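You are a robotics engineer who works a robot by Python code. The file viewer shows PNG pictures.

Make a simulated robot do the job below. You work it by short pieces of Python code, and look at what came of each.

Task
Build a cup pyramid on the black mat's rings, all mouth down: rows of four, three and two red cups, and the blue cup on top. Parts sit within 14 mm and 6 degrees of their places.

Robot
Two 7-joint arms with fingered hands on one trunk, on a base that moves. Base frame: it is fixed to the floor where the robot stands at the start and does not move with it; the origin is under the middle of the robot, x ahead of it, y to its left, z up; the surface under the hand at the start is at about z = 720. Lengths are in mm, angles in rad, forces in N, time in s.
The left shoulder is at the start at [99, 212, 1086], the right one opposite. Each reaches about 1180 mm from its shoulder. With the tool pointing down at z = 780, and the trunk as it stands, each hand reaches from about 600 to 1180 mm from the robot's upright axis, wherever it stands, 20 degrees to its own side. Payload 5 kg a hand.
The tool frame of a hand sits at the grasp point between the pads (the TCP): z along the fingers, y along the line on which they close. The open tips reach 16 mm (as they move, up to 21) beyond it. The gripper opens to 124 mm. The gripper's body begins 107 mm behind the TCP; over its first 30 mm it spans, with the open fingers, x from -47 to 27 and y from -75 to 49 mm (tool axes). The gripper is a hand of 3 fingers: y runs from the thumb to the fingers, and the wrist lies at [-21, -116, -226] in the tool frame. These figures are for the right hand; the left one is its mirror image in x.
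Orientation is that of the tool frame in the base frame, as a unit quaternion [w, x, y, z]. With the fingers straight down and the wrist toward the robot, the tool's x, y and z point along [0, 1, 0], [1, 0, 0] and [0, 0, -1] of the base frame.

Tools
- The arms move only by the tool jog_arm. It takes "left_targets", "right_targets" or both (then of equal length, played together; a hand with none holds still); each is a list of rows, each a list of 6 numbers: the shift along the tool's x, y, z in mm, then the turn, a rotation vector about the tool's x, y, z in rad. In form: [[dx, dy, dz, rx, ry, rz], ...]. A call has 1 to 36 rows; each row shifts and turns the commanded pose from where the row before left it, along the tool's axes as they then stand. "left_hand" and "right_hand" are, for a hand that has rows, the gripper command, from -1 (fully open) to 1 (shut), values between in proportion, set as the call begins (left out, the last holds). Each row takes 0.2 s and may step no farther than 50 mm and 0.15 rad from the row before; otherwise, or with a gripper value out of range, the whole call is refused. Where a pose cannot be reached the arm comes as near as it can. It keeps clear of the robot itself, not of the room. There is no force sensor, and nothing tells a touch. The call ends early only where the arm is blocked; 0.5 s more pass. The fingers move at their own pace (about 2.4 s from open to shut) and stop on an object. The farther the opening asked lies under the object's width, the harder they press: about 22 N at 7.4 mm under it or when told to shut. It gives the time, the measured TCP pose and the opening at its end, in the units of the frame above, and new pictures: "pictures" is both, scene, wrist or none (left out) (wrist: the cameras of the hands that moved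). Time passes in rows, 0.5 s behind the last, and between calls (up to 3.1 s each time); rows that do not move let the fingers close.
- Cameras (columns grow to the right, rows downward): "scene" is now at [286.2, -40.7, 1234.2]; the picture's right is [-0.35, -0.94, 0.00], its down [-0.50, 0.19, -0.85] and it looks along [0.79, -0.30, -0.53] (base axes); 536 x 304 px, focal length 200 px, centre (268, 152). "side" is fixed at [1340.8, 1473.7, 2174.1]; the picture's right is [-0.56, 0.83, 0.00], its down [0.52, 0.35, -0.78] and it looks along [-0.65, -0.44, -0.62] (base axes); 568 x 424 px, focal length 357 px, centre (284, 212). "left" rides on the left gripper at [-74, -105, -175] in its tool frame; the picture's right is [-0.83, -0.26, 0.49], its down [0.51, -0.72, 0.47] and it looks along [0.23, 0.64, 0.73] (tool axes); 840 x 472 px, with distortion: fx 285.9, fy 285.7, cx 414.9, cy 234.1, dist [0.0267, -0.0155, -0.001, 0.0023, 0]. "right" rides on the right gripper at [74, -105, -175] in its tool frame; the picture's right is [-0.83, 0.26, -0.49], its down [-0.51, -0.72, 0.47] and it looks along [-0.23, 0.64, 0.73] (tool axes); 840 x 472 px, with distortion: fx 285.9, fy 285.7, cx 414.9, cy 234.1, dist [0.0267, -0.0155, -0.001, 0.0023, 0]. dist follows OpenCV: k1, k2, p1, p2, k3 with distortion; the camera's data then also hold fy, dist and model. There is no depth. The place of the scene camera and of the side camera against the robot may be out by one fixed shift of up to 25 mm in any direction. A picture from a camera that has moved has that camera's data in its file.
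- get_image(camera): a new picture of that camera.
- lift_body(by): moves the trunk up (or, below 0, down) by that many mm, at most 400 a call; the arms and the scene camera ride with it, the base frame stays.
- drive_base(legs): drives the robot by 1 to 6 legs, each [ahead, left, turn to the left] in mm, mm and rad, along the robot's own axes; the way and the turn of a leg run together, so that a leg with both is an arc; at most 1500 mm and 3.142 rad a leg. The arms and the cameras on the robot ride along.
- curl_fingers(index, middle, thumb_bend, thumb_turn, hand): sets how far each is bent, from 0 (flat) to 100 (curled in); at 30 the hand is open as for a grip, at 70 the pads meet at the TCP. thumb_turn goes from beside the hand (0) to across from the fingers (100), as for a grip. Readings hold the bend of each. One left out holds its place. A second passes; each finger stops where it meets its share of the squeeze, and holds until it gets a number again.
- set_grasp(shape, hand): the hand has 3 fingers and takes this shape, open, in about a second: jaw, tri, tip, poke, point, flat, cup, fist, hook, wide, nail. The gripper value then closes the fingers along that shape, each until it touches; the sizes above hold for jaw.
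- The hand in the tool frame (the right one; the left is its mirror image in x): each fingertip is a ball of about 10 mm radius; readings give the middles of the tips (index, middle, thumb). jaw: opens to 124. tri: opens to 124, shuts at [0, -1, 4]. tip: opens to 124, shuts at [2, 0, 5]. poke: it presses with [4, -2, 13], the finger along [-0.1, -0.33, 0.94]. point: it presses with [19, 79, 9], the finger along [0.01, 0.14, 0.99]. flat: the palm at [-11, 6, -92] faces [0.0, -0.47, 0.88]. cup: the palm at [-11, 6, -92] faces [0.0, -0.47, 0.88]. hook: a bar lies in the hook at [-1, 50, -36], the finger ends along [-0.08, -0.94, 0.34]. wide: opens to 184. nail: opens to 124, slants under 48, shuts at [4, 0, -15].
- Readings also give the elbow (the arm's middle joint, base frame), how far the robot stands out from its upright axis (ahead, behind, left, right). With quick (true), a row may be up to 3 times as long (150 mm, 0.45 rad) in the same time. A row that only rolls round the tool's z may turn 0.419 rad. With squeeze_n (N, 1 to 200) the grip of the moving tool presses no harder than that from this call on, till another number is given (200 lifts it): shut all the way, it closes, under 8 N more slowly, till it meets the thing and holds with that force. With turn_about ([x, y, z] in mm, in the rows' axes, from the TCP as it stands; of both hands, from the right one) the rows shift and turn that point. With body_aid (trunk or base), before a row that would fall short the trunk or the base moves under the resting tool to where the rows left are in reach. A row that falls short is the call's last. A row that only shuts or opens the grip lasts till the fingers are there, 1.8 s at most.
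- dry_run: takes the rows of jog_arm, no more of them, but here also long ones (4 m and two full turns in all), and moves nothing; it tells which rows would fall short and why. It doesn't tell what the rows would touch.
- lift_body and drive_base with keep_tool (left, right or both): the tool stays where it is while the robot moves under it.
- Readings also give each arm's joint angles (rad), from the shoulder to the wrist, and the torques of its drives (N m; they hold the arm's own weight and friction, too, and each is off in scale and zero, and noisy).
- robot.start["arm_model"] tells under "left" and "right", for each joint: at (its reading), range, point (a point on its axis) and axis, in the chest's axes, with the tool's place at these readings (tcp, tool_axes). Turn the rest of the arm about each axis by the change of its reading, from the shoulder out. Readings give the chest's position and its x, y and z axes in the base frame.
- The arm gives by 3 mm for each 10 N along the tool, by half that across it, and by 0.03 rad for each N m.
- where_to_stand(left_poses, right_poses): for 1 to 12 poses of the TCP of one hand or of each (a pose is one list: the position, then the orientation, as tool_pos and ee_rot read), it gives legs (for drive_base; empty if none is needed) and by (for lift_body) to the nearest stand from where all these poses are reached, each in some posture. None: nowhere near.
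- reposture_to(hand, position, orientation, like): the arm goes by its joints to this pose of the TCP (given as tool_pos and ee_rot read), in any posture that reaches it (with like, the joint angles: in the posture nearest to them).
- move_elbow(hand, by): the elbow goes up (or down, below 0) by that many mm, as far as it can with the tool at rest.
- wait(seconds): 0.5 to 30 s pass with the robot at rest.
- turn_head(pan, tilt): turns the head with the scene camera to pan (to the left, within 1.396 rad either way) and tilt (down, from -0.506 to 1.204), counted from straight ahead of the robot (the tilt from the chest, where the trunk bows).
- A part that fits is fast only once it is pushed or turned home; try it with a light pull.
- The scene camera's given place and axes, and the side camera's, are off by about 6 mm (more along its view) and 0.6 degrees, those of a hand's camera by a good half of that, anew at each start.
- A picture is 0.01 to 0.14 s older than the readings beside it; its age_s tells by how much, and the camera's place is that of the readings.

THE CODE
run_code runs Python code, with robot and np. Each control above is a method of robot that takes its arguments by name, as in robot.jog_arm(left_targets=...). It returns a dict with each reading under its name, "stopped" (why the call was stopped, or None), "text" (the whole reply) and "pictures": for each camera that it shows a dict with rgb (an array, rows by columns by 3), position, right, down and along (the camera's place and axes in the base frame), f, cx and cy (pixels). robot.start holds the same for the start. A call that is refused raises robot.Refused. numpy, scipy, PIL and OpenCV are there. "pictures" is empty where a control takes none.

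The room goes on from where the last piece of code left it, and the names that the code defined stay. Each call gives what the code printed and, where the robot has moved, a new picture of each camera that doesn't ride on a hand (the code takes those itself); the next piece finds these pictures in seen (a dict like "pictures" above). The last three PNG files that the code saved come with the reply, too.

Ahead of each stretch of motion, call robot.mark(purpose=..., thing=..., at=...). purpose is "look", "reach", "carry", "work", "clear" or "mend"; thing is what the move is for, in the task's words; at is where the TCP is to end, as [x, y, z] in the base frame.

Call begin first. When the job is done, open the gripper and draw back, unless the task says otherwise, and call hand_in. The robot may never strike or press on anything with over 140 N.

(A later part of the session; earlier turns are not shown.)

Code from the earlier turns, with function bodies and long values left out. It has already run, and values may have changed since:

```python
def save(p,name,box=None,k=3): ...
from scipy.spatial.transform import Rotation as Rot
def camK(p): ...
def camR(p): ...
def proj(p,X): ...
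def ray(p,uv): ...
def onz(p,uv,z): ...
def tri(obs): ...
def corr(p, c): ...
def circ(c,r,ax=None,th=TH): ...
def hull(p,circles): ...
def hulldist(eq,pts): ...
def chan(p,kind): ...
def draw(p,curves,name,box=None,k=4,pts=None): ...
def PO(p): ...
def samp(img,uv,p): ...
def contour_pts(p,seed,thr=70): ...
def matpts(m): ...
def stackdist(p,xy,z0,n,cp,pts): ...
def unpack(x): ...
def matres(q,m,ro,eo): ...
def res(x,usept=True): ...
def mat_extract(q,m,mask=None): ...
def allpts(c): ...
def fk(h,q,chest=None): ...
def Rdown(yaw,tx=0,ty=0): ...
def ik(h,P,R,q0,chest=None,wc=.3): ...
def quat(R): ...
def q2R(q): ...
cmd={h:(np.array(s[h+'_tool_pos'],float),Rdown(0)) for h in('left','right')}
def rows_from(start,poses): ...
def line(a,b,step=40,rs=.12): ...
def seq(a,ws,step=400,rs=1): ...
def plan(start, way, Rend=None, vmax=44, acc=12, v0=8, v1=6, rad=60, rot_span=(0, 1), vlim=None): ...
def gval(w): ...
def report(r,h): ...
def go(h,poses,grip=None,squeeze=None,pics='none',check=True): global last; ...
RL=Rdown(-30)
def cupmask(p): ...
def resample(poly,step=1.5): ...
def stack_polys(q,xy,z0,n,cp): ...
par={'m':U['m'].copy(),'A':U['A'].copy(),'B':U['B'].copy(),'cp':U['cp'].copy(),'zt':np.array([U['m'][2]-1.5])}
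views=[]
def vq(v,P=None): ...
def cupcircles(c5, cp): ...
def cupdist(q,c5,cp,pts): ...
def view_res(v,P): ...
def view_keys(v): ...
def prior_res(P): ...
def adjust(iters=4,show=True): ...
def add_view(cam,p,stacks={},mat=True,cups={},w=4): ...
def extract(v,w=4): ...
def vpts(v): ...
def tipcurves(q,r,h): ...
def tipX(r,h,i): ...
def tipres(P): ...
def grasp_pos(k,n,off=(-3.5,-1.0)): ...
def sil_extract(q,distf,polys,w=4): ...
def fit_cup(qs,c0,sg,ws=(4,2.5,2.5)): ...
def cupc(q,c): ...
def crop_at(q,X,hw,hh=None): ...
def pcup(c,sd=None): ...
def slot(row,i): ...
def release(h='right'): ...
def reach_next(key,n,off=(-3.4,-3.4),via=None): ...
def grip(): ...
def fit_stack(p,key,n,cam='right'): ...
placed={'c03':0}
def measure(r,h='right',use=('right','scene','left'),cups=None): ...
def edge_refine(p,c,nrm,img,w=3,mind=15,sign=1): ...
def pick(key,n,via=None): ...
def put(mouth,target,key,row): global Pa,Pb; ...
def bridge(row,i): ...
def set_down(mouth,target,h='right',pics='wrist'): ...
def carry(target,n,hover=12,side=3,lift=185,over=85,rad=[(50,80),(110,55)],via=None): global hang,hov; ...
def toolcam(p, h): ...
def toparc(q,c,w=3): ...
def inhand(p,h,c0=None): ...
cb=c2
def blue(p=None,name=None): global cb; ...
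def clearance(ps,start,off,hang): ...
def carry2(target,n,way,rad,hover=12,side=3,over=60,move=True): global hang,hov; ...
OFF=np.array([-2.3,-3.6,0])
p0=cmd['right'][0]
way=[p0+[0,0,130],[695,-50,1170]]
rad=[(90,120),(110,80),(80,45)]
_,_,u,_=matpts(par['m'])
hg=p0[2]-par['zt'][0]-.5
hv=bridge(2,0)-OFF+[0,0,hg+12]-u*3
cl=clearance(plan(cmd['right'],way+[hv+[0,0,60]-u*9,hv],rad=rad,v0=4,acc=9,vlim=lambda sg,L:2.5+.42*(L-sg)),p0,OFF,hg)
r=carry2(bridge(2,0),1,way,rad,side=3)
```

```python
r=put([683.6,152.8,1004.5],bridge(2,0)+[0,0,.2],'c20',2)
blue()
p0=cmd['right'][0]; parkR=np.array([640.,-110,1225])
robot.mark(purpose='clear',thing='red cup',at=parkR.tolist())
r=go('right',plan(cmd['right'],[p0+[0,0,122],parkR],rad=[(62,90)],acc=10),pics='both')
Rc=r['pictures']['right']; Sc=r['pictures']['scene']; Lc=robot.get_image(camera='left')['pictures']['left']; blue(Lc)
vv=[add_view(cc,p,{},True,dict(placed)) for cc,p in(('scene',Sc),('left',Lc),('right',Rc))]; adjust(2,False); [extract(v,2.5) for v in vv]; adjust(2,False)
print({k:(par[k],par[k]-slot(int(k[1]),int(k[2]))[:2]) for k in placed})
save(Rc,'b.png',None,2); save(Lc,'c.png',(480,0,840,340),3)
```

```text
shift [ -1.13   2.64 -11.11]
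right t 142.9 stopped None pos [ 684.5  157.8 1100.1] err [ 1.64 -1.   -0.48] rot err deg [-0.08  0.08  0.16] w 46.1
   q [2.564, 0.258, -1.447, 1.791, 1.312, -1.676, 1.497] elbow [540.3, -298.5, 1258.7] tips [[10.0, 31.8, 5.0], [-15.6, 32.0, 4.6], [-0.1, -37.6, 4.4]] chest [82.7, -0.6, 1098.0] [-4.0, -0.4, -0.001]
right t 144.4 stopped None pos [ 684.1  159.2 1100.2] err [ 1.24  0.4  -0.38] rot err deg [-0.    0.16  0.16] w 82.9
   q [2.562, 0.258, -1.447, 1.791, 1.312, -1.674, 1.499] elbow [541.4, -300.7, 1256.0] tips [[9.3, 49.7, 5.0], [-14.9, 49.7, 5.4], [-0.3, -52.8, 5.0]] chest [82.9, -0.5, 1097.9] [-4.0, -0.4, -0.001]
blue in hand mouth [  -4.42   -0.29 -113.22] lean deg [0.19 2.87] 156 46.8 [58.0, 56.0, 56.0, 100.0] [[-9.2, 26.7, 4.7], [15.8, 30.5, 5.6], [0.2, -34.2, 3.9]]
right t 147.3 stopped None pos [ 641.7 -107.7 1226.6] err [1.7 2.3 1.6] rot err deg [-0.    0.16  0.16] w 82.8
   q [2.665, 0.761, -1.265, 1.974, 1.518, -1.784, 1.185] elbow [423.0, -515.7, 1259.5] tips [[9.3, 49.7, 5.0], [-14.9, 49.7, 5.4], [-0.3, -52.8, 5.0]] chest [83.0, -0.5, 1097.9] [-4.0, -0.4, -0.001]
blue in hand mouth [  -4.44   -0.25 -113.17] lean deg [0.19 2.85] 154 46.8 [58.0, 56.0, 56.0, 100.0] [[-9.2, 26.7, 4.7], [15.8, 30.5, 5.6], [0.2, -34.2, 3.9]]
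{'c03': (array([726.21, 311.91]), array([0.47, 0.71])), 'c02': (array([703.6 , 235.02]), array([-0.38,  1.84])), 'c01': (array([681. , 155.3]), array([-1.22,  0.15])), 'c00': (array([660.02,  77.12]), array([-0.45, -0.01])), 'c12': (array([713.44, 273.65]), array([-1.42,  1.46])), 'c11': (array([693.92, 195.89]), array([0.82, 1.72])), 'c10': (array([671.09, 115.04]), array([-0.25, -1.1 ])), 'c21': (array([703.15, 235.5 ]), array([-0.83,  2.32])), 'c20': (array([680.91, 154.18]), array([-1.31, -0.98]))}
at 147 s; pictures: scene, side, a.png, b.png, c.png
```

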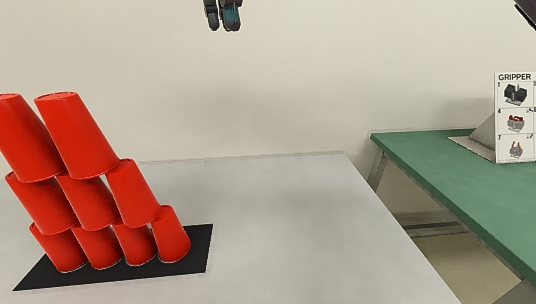

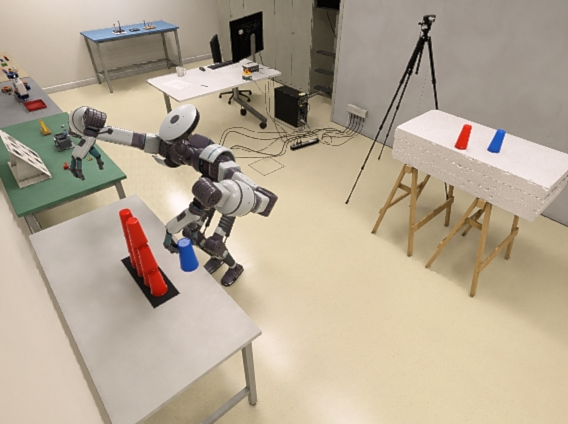

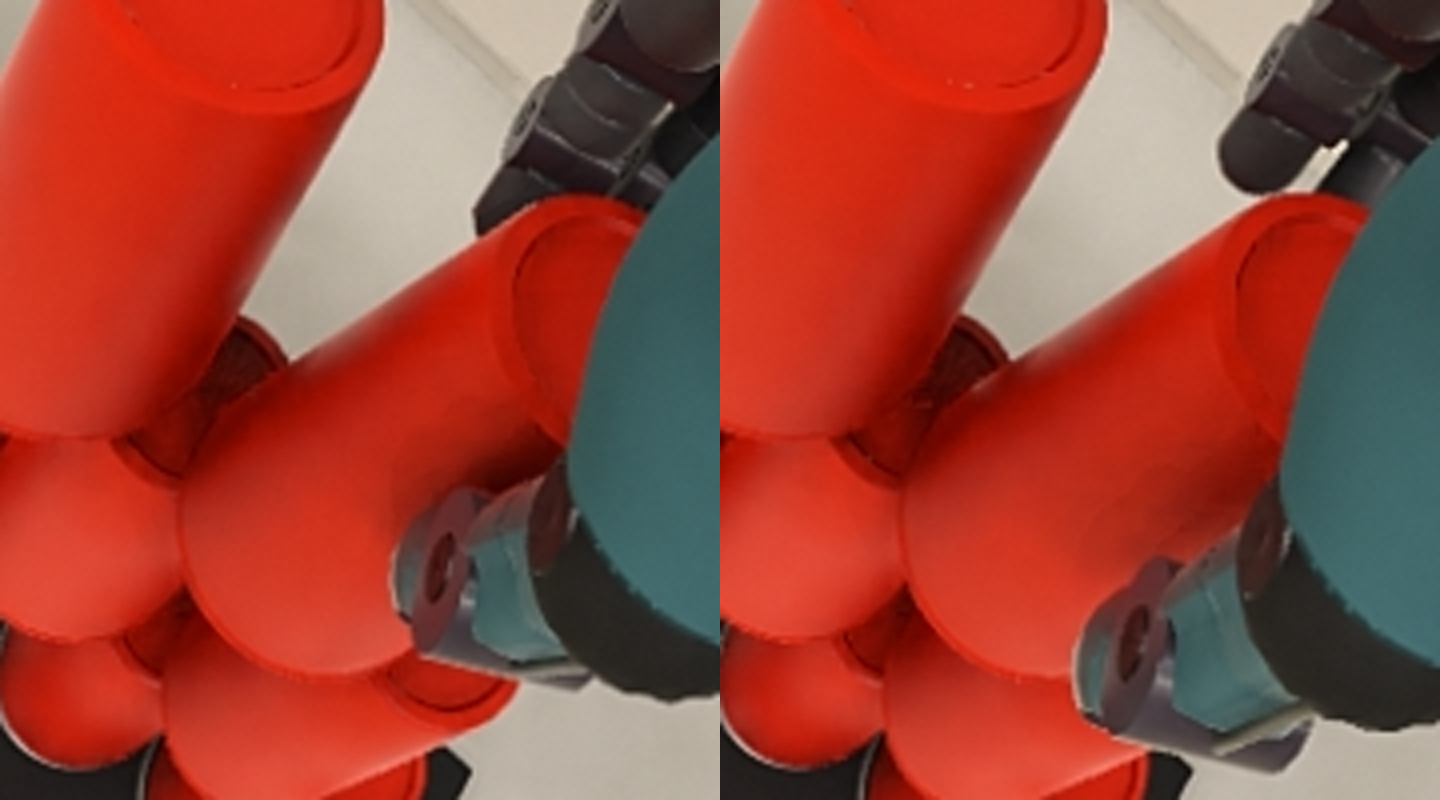

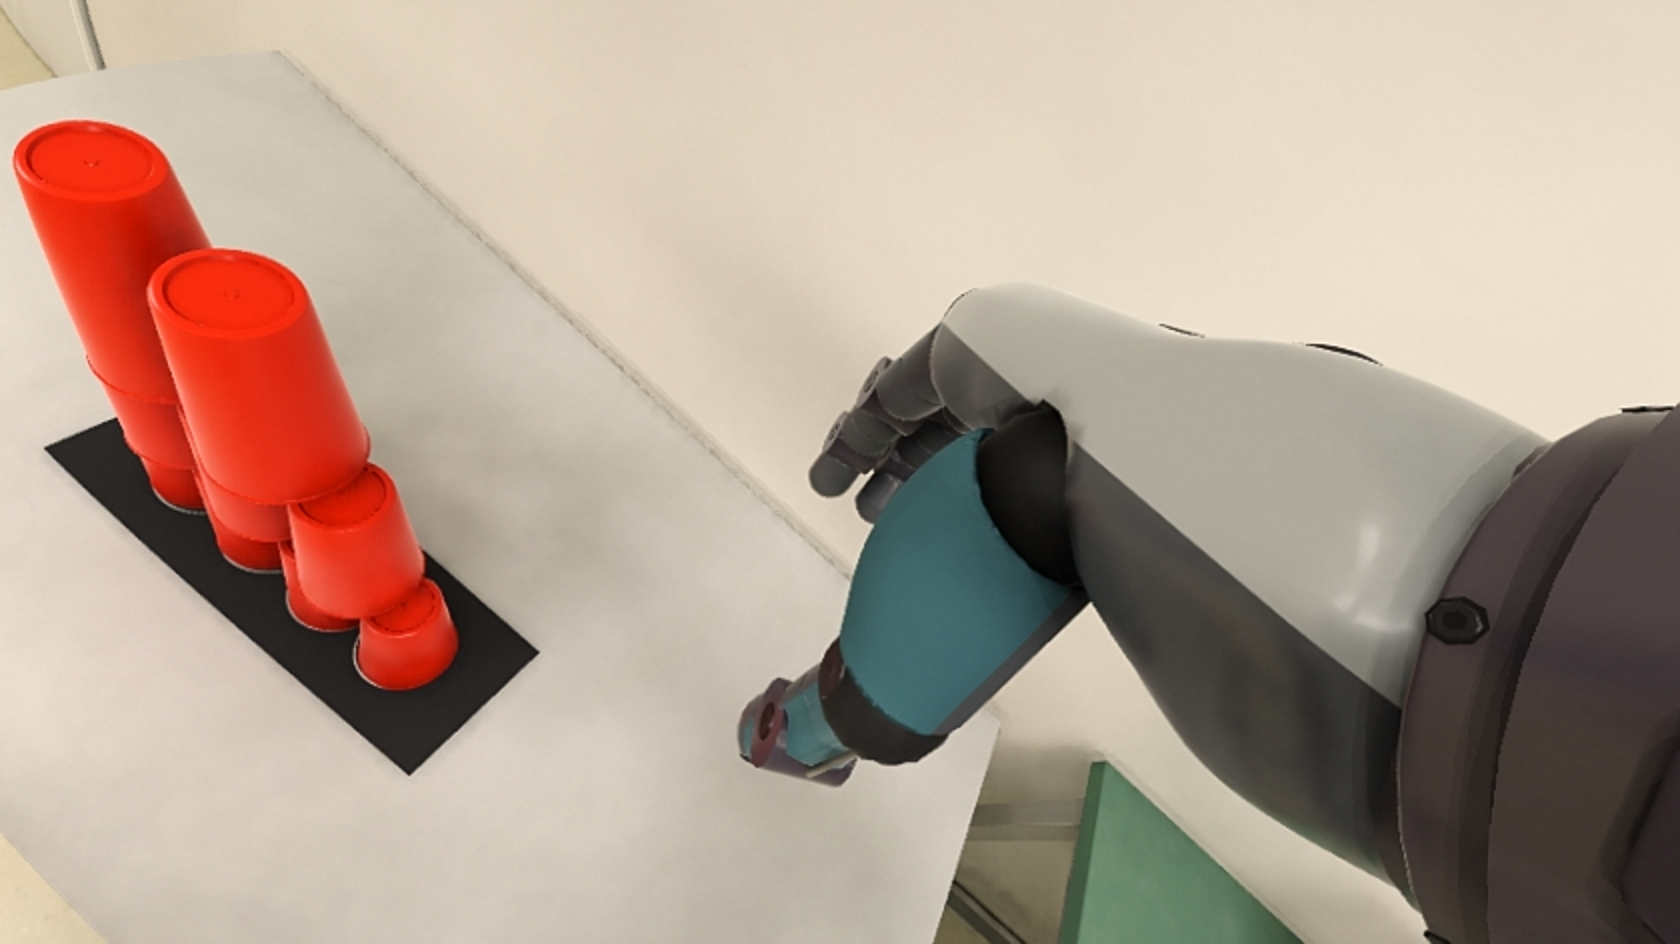

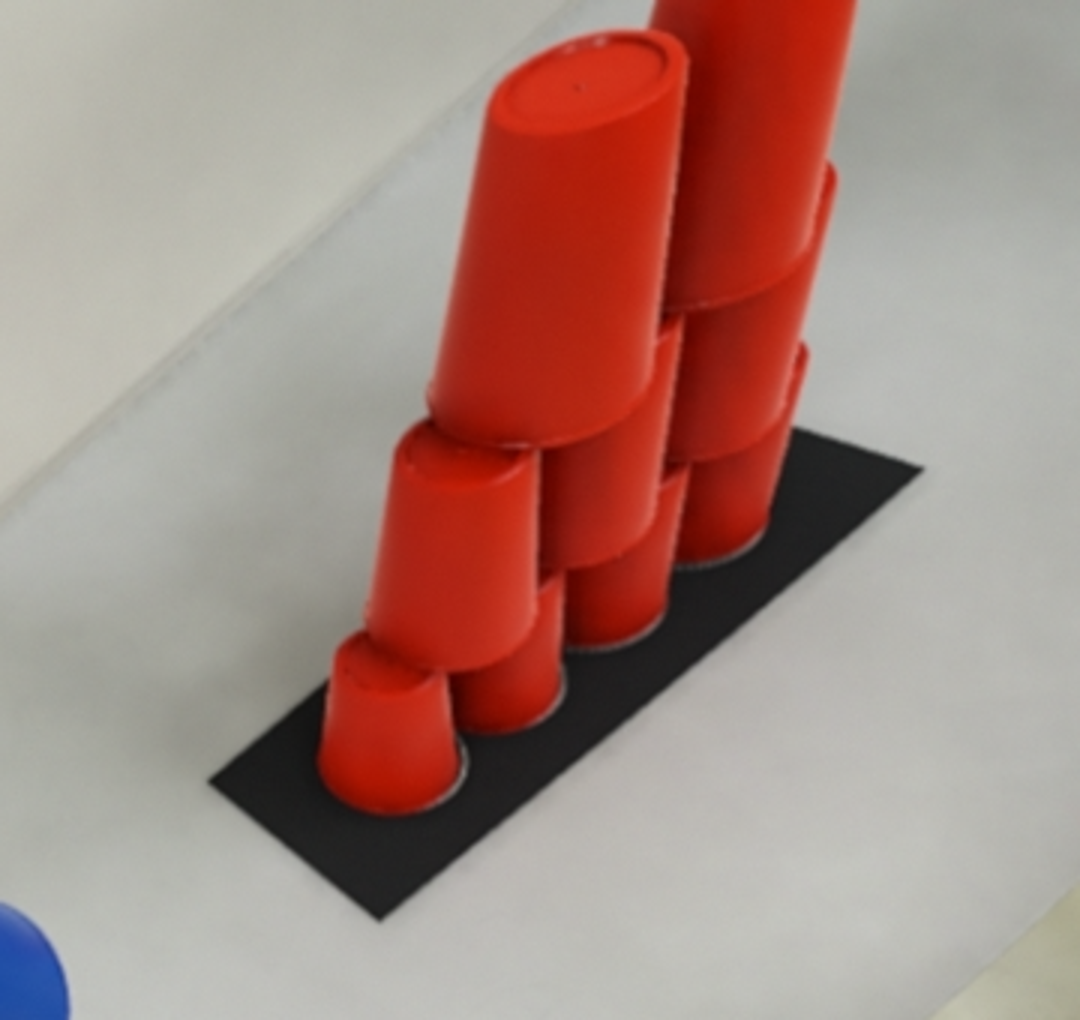

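```python
def blue_pose(cb,R0,mouth):
    ax=Rdown(0).T@np.r_[cb[3:],1]; ax/=np.linalg.norm(ax); a=R0@ax; w=np.cross(a,[0,0,1.])
    R=Rot.from_rotvec(w/np.linalg.norm(w)*np.arcsin(np.linalg.norm(w))).as_matrix()@R0
    return mouth-R@(Rdown(0).T@cb[:3]),R
aim=bridge(3,0); Pp,Rp=blue_pose(cb,RL,aim); print(aim,Pp,Rp)
hv=Pp+[0,0,16]; p0=cmd['left'][0]
ps=plan(cmd['left'],[[708,390,hv[2]+52],hv+[0,0,52],hv],Rp,rad=[(100,90),(75,42)],v0=4,acc=7,vmax=38,rot_span=(0,.6),vlim=lambda sg,L:2.5+.42*(L-sg))
OFF=aim-Pp; hang=-OFF[2]; OFF[2]=0
cl=clearance(ps,p0,OFF,hang); print(len(ps),cl); assert min(v[1] for v in cl.values())>=14
robot.mark(purpose='carry',thing='blue cup',at=Pp.tolist())
r=go('left',ps,pics='both'); blue(r['pictures']['left'])
c=measure(r,'left',('left','scene','right')); print('aim',bridge(3,0))
```

```text
[ 692.03  194.84 1128.21] [ 692.87  188.16 1241.27] [[ 0.5   0.87  0.03]
 [ 0.86 -0.5   0.04]
 [ 0.05  0.   -1.  ]]
19 {'c03': (304, 292), 'c02': (310, 286), 'c01': (310, 286), 'c00': (316, 292), 'c12': (175, 152), 'c11': (175, 151), 'c10': (176, 152), 'c21': (40, 16), 'c20': (40, 16)}
left t 151.4 stopped None pos [ 692.4  187.  1257.7] err [-0.47 -1.16  0.43] rot err deg [-0.23  0.17  0.16] w 46.8
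   q [2.539, 0.855, -1.114, 1.768, 1.628, -1.648, 0.436] elbow [412.5, 551.2, 1212.9] tips [[-9.2, 26.7, 4.7], [15.8, 30.5, 5.6], [0.2, -34.2, 3.9]] chest [83.0, -0.5, 1097.5] [-4.0, -0.4, -0.001]
blue in hand mouth [  -5.89   -0.93 -112.71] lean deg [0.73 3.11] 70 46.8 [58.0, 56.0, 56.0, 100.0] [[-9.2, 26.7, 4.7], [15.8, 30.5, 5.6], [0.2, -34.2, 3.9]]
expected [ 692.03  194.84 1144.21] 
hand cam mouth [ 691.7   193.48 1144.2 ] lean deg [-0.    0.07] +- [2.01 0.42 0.99] [0.85 0.21]
all mouth [ 691.79  193.62 1145.15] lean deg [0.71 0.14] +- [0.4 0.2 0.2] [0.45 0.15] [46, 99, 21] [324, 437, 434]
{'c03': array([726.14, 311.87]), 'c02': array([703.53, 234.94]), 'c01': array([680.94, 155.22]), 'c00': array([659.99,  76.98]), 'c12': array([713.42, 273.59]), 'c11': array([693.89, 195.8 ]), 'c10': array([671.07, 114.95]), 'c21': array([703.14, 235.44]), 'c20': array([681.08, 154.21])} H 135.0569452395534 matz 723.0559298788968
aim [ 692.11  194.82 1128.23]
at 151 s; pictures: scene, side, a.png, b.png, c.png
```

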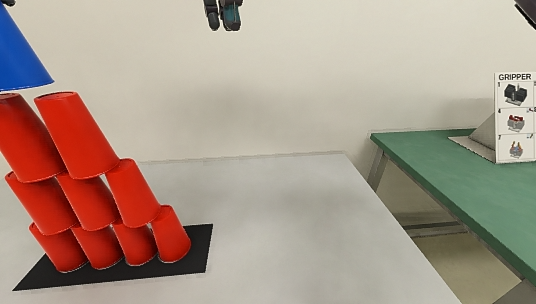

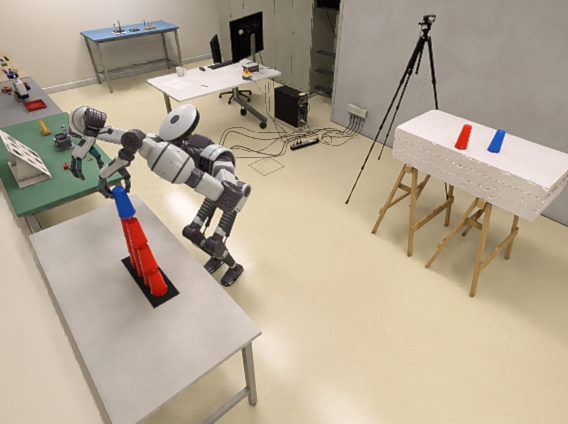

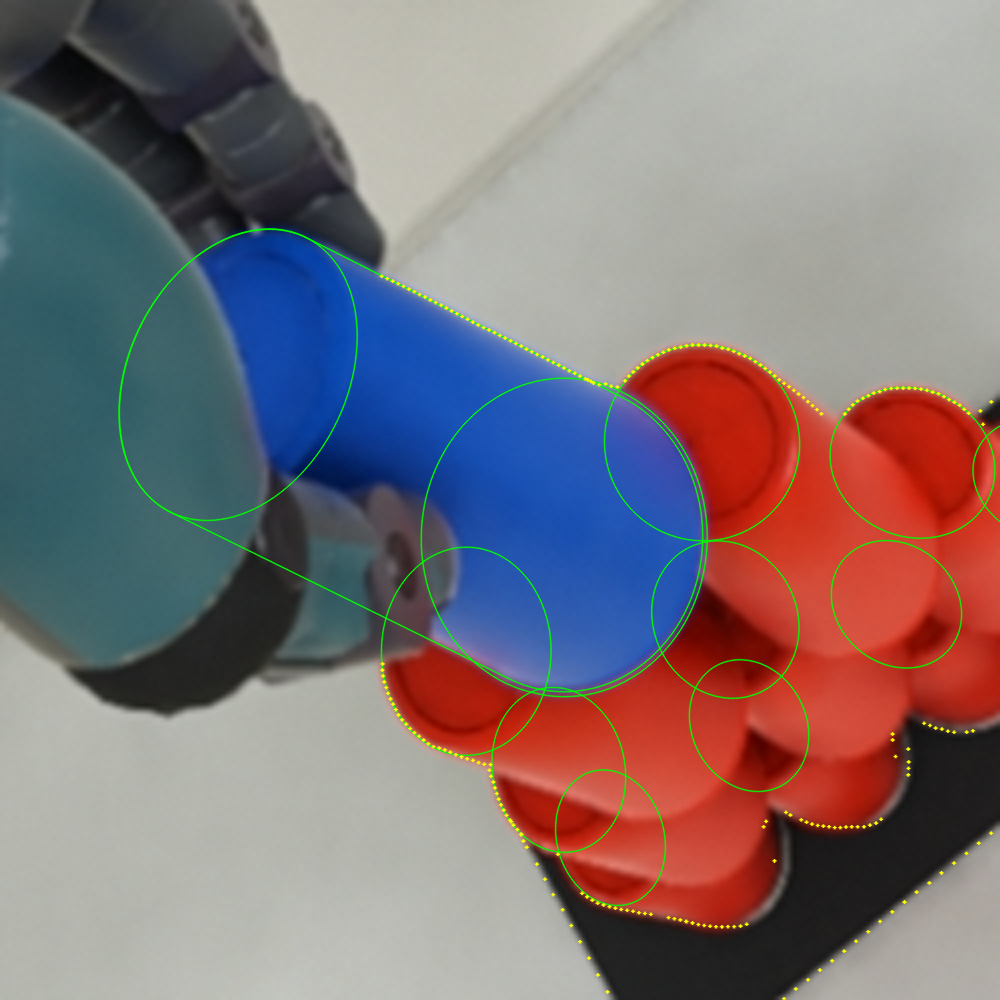

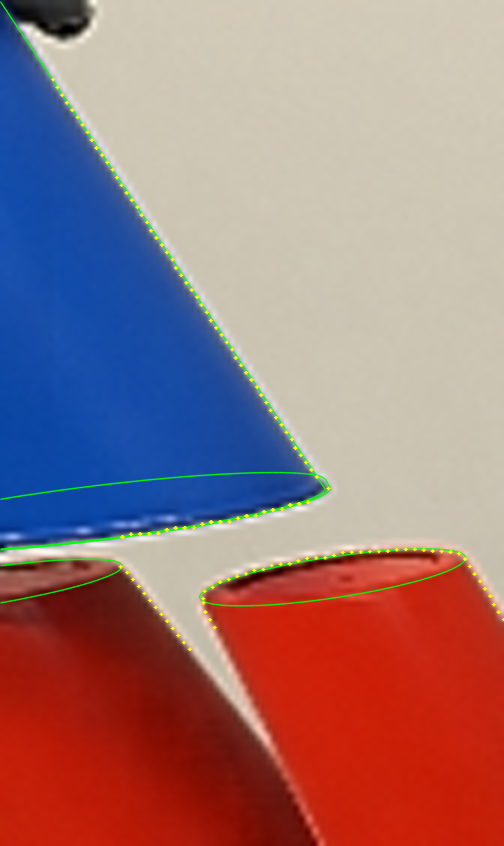

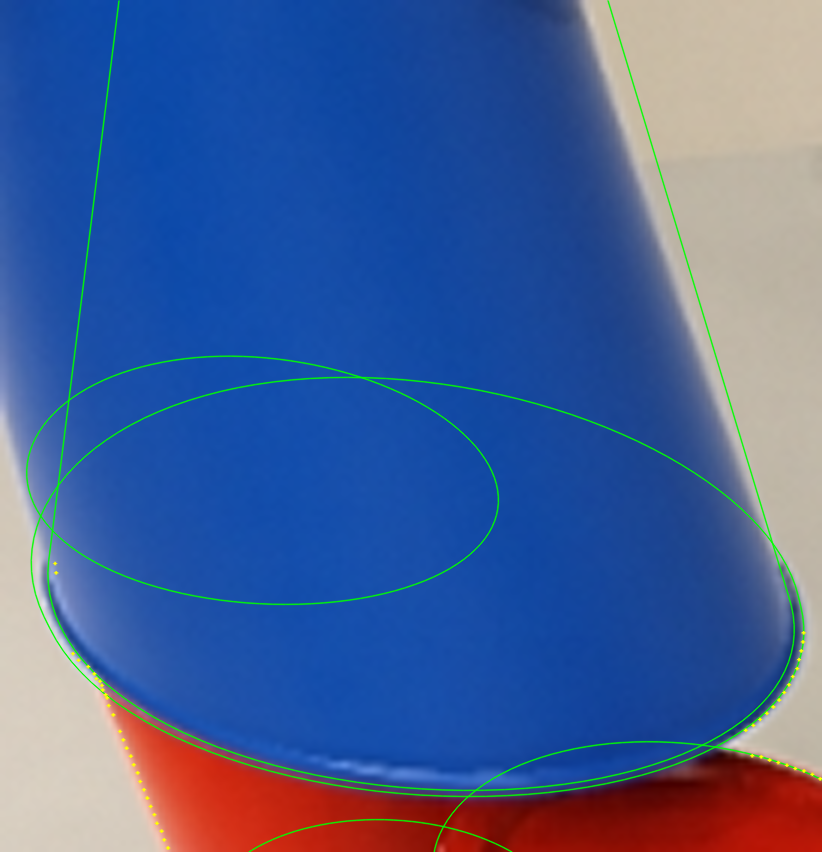

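```python
aim=bridge(3,0)
r=set_down(np.array([691.8,193.6,1145.0]),aim+[0,0,.2],h='left',pics='both')
OFF=np.r_[(aim-cmd['left'][0])[:2],0]; hang=cmd['left'][0][2]-aim[2]-.2
c=measure(r,'left',('left','scene','right')); print('aim',bridge(3,0))
```

```text
shift [  0.31   1.22 -16.57]
left t 152.4 stopped None pos [ 693.8  188.9 1241.4] err [ 0.61 -0.48  0.71] rot err deg [-0.27  0.01  0.15] w 46.8
   q [2.536, 0.878, -1.134, 1.792, 1.628, -1.62, 0.438] elbow [406.6, 559.2, 1207.4] tips [[-9.2, 26.7, 4.7], [15.8, 30.5, 5.6], [0.2, -34.2, 3.9]] chest [83.9, -0.5, 1095.1] [-4.0, -0.4, -0.001]
expected [ 692.11  194.82 1128.43] 
hand cam mouth [ 692.67  196.72 1128.45] lean deg [ 0.03 -0.32] +- [2.08 0.41 0.99] [0.86 0.22]
all mouth [ 694.01  197.27 1130.02] lean deg [-0.6  -0.57] +- [0.21 0.2  0.35] [0.4  0.16] [42, 61, 24] [326, 384, 420]
{'c03': array([726.1 , 311.88]), 'c02': array([703.48, 234.93]), 'c01': array([680.88, 155.2 ]), 'c00': array([659.97,  76.93]), 'c12': array([713.41, 273.58]), 'c11': array([693.88, 195.78]), 'c10': array([671.05, 114.92]), 'c21': array([703.14, 235.42]), 'c20': array([681.18, 154.26])} H 135.04253772473632 matz 723.0702306552773
aim [ 692.16  194.84 1128.2 ]
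at 153 s; pictures: scene, side, a.png, b.png, c.png
```

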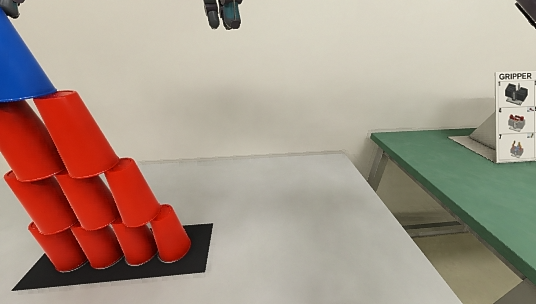

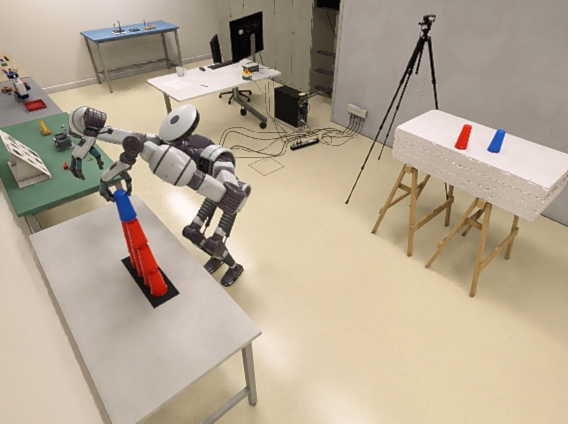

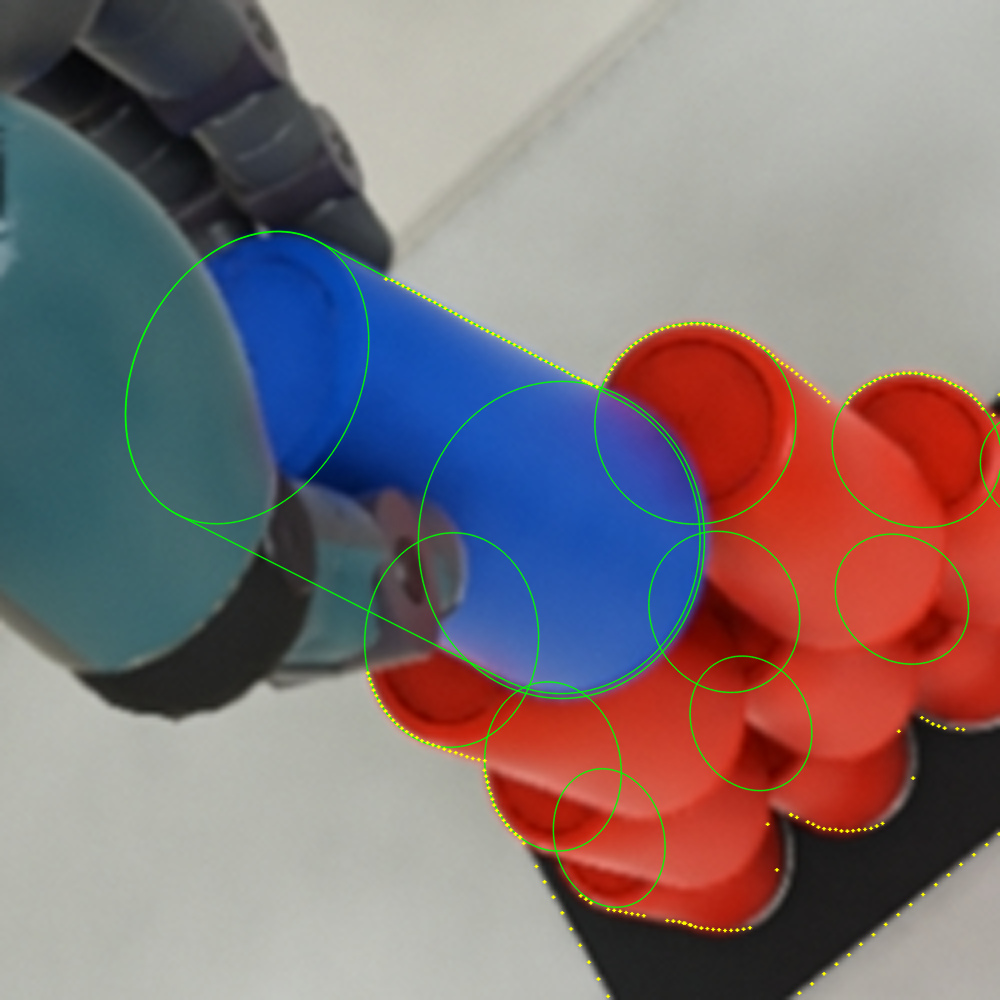

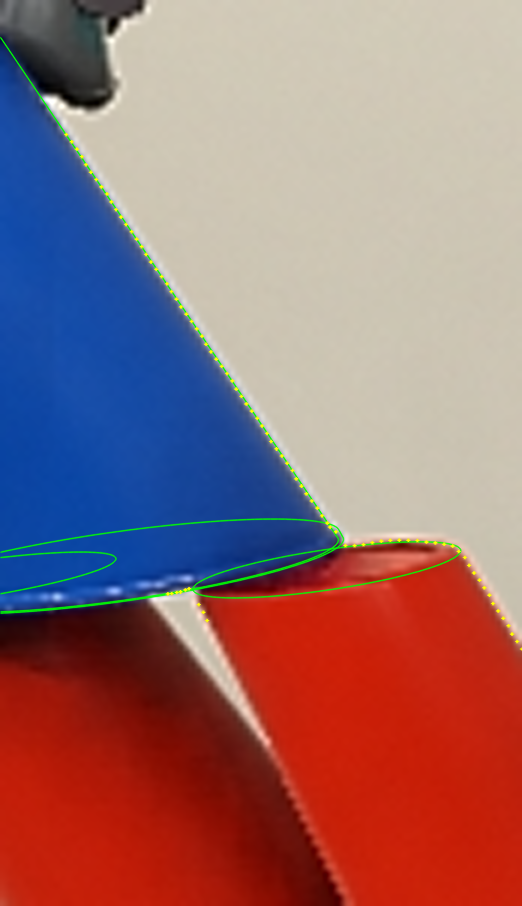

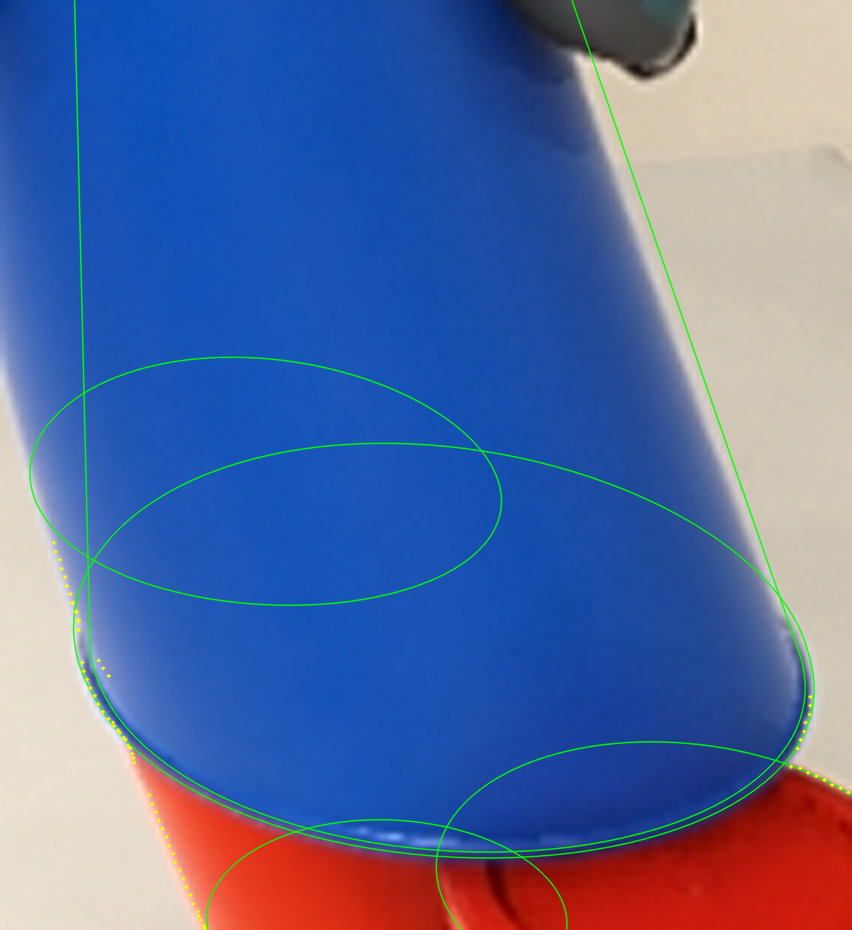

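```python
def proj(p,X):
    X=np.atleast_2d(np.array(X,float)); K,d=camK(p)
    c=(X-p['position'])@camR(p).T
    x=c[:,0]/c[:,2]; y=c[:,1]/c[:,2]; r2=np.minimum(x*x+y*y,3.0)
    rad=1+d[0]*r2+d[1]*r2**2+d[4]*r2**3
    xd=x*rad+2*d[2]*x*y+d[3]*(r2+2*x*x); yd=y*rad+d[2]*(r2+2*y*y)+2*d[3]*x*y
    return np.c_[K[0,0]*xd+K[0,2],K[1,1]*yd+K[1,2]]
_se=sil_extract
for vs_,z in((views[-6:-3],1145),(views[-3:],1128.7)):
    qs=[vq(v) for v in vs_]
    c,sd,pts=fit_cup(qs,np.r_[692.3,194.8,z,0,0],np.array([3,3,2.,.015,.015]),ws=(4,3,2.5)); print(pcup(c,sd),[len(p) for p in pts])
q=qs[2]; draw(q,cupc(q,c),'h.png',(0,0,200,200),5,pts[2])
```

```text
mouth [ 691.35  193.48 1145.05] lean deg [0.99 0.23] +- [0.5  0.22 0.21] [0.48 0.15] [46, 98, 15]
mouth [ 694.05  197.29 1130.02] lean deg [-0.59 -0.58] +- [0.21 0.21 0.34] [0.39 0.16] [42, 62, 25]
at 153 s; pictures: h.png
```

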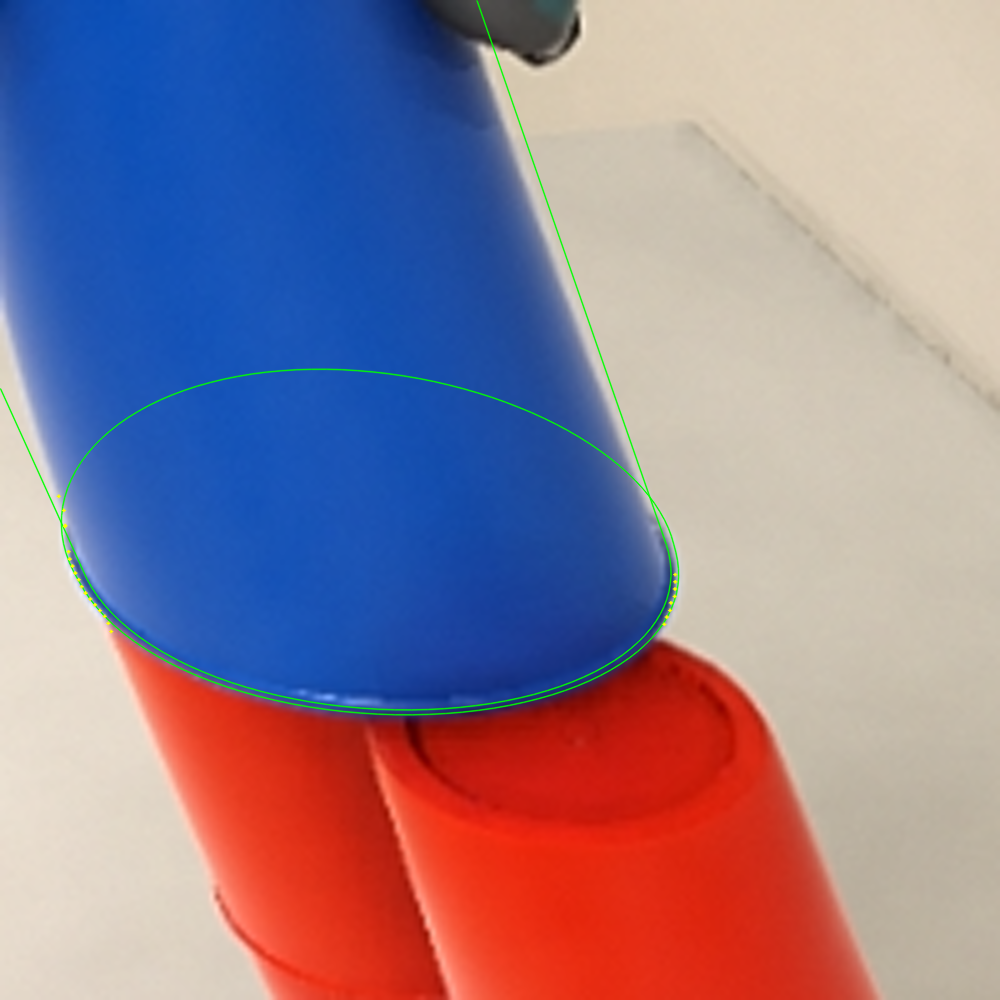

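```python
qt=toolcam(Lc,'left'); cin,_,_=inhand(Lc,'left',np.array([-4.4,-.3,-113.2,0,.05])); Xc=camR(qt)@(cin[:3]-qt['position']); ac=camR(qt)@np.r_[cin[3:],1]
for v in(views[-6],views[-3]):
    q=vq(v); a=camR(q).T@ac; print(v['cam'],q['position']+camR(q).T@Xc,np.degrees(a[:2]/a[2]),par['v%d'%v['id']])
for v in(views[-5],views[-2],views[-4],views[-1]): print(v['cam'],par['v%d'%v['id']])
Sx=views[-2]['p']; save(Sx,'i.png',(0,70,100,125),12)
```

```text
left [ 692.59  193.28 1144.66] [0.27 0.26] [ 0.11  0.86  0.33  0.   -0.    0.  ]
left [ 692.53  195.58 1128.98] [0.12 0.27] [ 0.01  0.29 -0.19 -0.    0.    0.  ]
scene [ 0.08  0.12  0.21 -0.   -0.    0.  ]
scene [ 0.04  0.07  0.19  0.   -0.    0.  ]
right [ 0.21 -0.19  0.16 -0.    0.    0.  ]
right [ 0.11 -0.18  0.04 -0.    0.   -0.  ]
at 153 s; pictures: i.png
```

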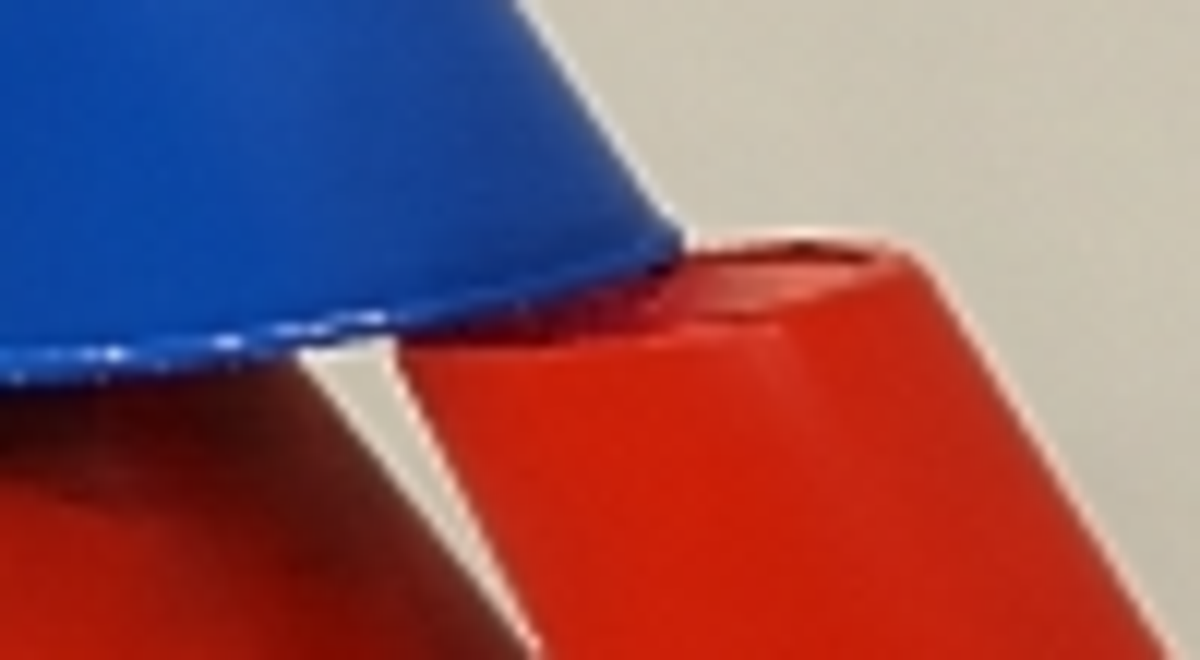

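```python
r=release('left'); print(r['left_shape'],r['left_bend'])
save(r['pictures']['left'],'j.png',(300,180,620,472),3)
```

```text
left t 154.1 stopped None pos [ 692.3  189.8 1240.3] err [-0.89  0.42 -0.39] rot err deg [-0.23  0.17  0.16] w 83.2
   q [2.534, 0.878, -1.134, 1.794, 1.628, -1.62, 0.438] elbow [406.6, 559.2, 1207.4] tips [[-8.5, 49.5, 4.9], [16.0, 51.1, 5.0], [-0.1, -52.1, 3.8]] chest [83.9, -0.4, 1095.1] [-4.0, -0.4, -0.001]
jaw [43.0, 43.0, 44.0, 99.0]
at 154 s; pictures: scene, side, j.png
```

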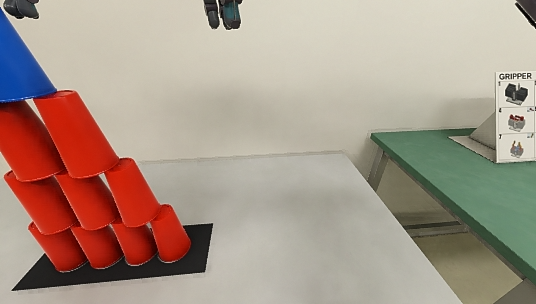

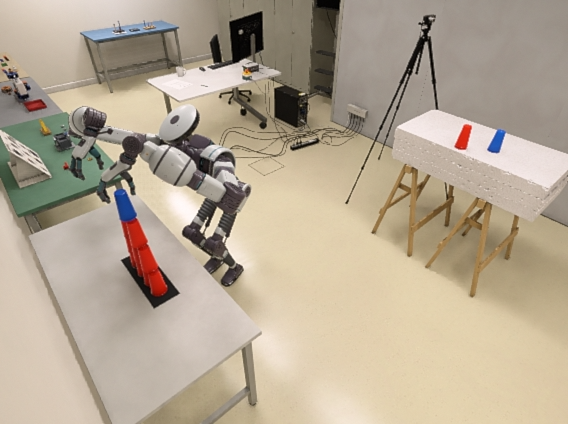

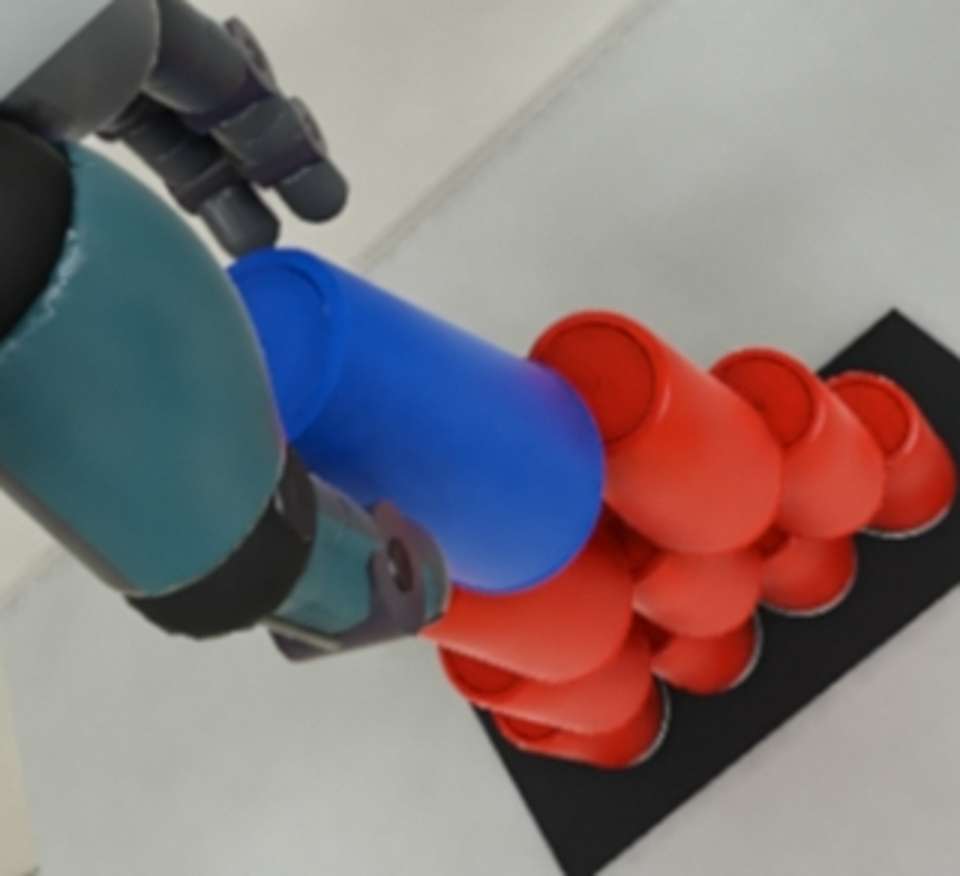

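```python
p0=cmd['left'][0]; end=np.array([660.,430,1340])
robot.mark(purpose='clear',thing='blue cup',at=end.tolist())
r=go('left',plan(cmd['left'],[p0+[0,0,105],end],rad=[(50,80)],acc=9),grip=-1.0,pics='both')
par['c30']=np.array([692.5,195.5]); placed['c30']=3
Lf=r['pictures']['left']; Sf=r['pictures']['scene']; Rf=robot.get_image(camera='right')['pictures']['right']
reds={k:v for k,v in placed.items() if k!='c30'}
vv=[add_view('left',Lf,{},True,dict(placed)),add_view('scene',Sf,{},True,dict(placed)),add_view('right',Rf,{},True,reds)]
adjust(2,False); [extract(v,2.5) for v in vv]; adjust(2,False)
rings,_,u,n=matpts(par['m']); qs=[vq(v) for v in vv]
for k,row in placed.items():
    i=int(k[2]); ideal=rings[i:i+row+1].mean(0)[:2]; d=par[k]-ideal
    c5=[*par[k],par['m'][2]+row*par['cp'][0],0,0]
    rs=[(len(p),round(float(np.median(abs(cupdist(q,c5,par['cp'],p)))),2)) for q,v in zip(qs,vv) for kk,_,p in v['cups'] if kk==k]
    print(k,par[k],'off ideal: along %.1f across %.1f'%(d@u[:2],d@n[:2]),rs)
c,sd,pts=fit_cup(qs[:2],np.r_[par['c30'],par['m'][2]+3*par['cp'][0],0,0],np.array([5,5,5,.1,.1])); print('blue',pcup(c,sd))
q=qs[0]; cur=[]
for k,row in placed.items(): cur+=cupc(q,[*par[k],par['m'][2]+row*par['cp'][0],0,0])[:1]
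draw(q,cur,'k.png',(440,80,840,420),3); save(Lf,'l.png',None,2)
```

```text
left t 156.8 stopped None pos [ 660.8  428.5 1340.2] err [ 0.8 -1.5  0.2] rot err deg [ 0.04 -0.07  0.16] w 114.8
   q [2.628, 1.066, -1.037, 1.492, 1.71, -1.833, 0.007] elbow [327.8, 615.4, 1211.9] tips [[-8.4, 70.5, 4.4], [16.3, 72.2, 4.9], [-0.1, -72.4, 2.8]] chest [82.7, 0.5, 1100.0] [-4.0, -0.4, -0.001]
c03 [725.99 311.91] off ideal: along 3.6 across 0.3 [(54, 0.31), (47, 0.2), (13, 0.55)]
c02 [703.35 234.96] off ideal: along 2.6 across -0.9 [(23, 0.62), (19, 0.27), (15, 0.18)]
c01 [680.76 155.23] off ideal: along -1.1 across -1.2 [(30, 0.48), (15, 0.18), (19, 0.34)]
c00 [659.85  76.96] off ideal: along -2.9 across -0.3 [(42, 0.4), (57, 0.17), (53, 0.26)]
c12 [713.33 273.59] off ideal: along 2.9 across -1.6 [(23, 0.07), (36, 0.14), (47, 0.38)]
c11 [693.79 195.8 ] off ideal: along 1.9 across 0.4 []
c10 [670.97 114.95] off ideal: along -2.9 across 0.2 [(22, 0.11), (46, 0.08), (33, 0.2)]
c21 [703.08 235.47] off ideal: along 3.0 across -1.3 [(39, 0.18), (69, 0.51)]
c20 [681.26 154.32] off ideal: along -1.8 across -0.5 [(35, 0.11), (73, 0.09), (80, 0.17)]
c30 [693.16 196.82] off ideal: along 2.7 across -0.4 [(125, 0.11), (64, 0.08)]
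blue mouth [ 693.32  196.81 1128.79] lean deg [-0.18  0.12] +- [0.26 0.22 0.26] [0.17 0.19]
at 157 s; pictures: scene, side, k.png, l.png
```

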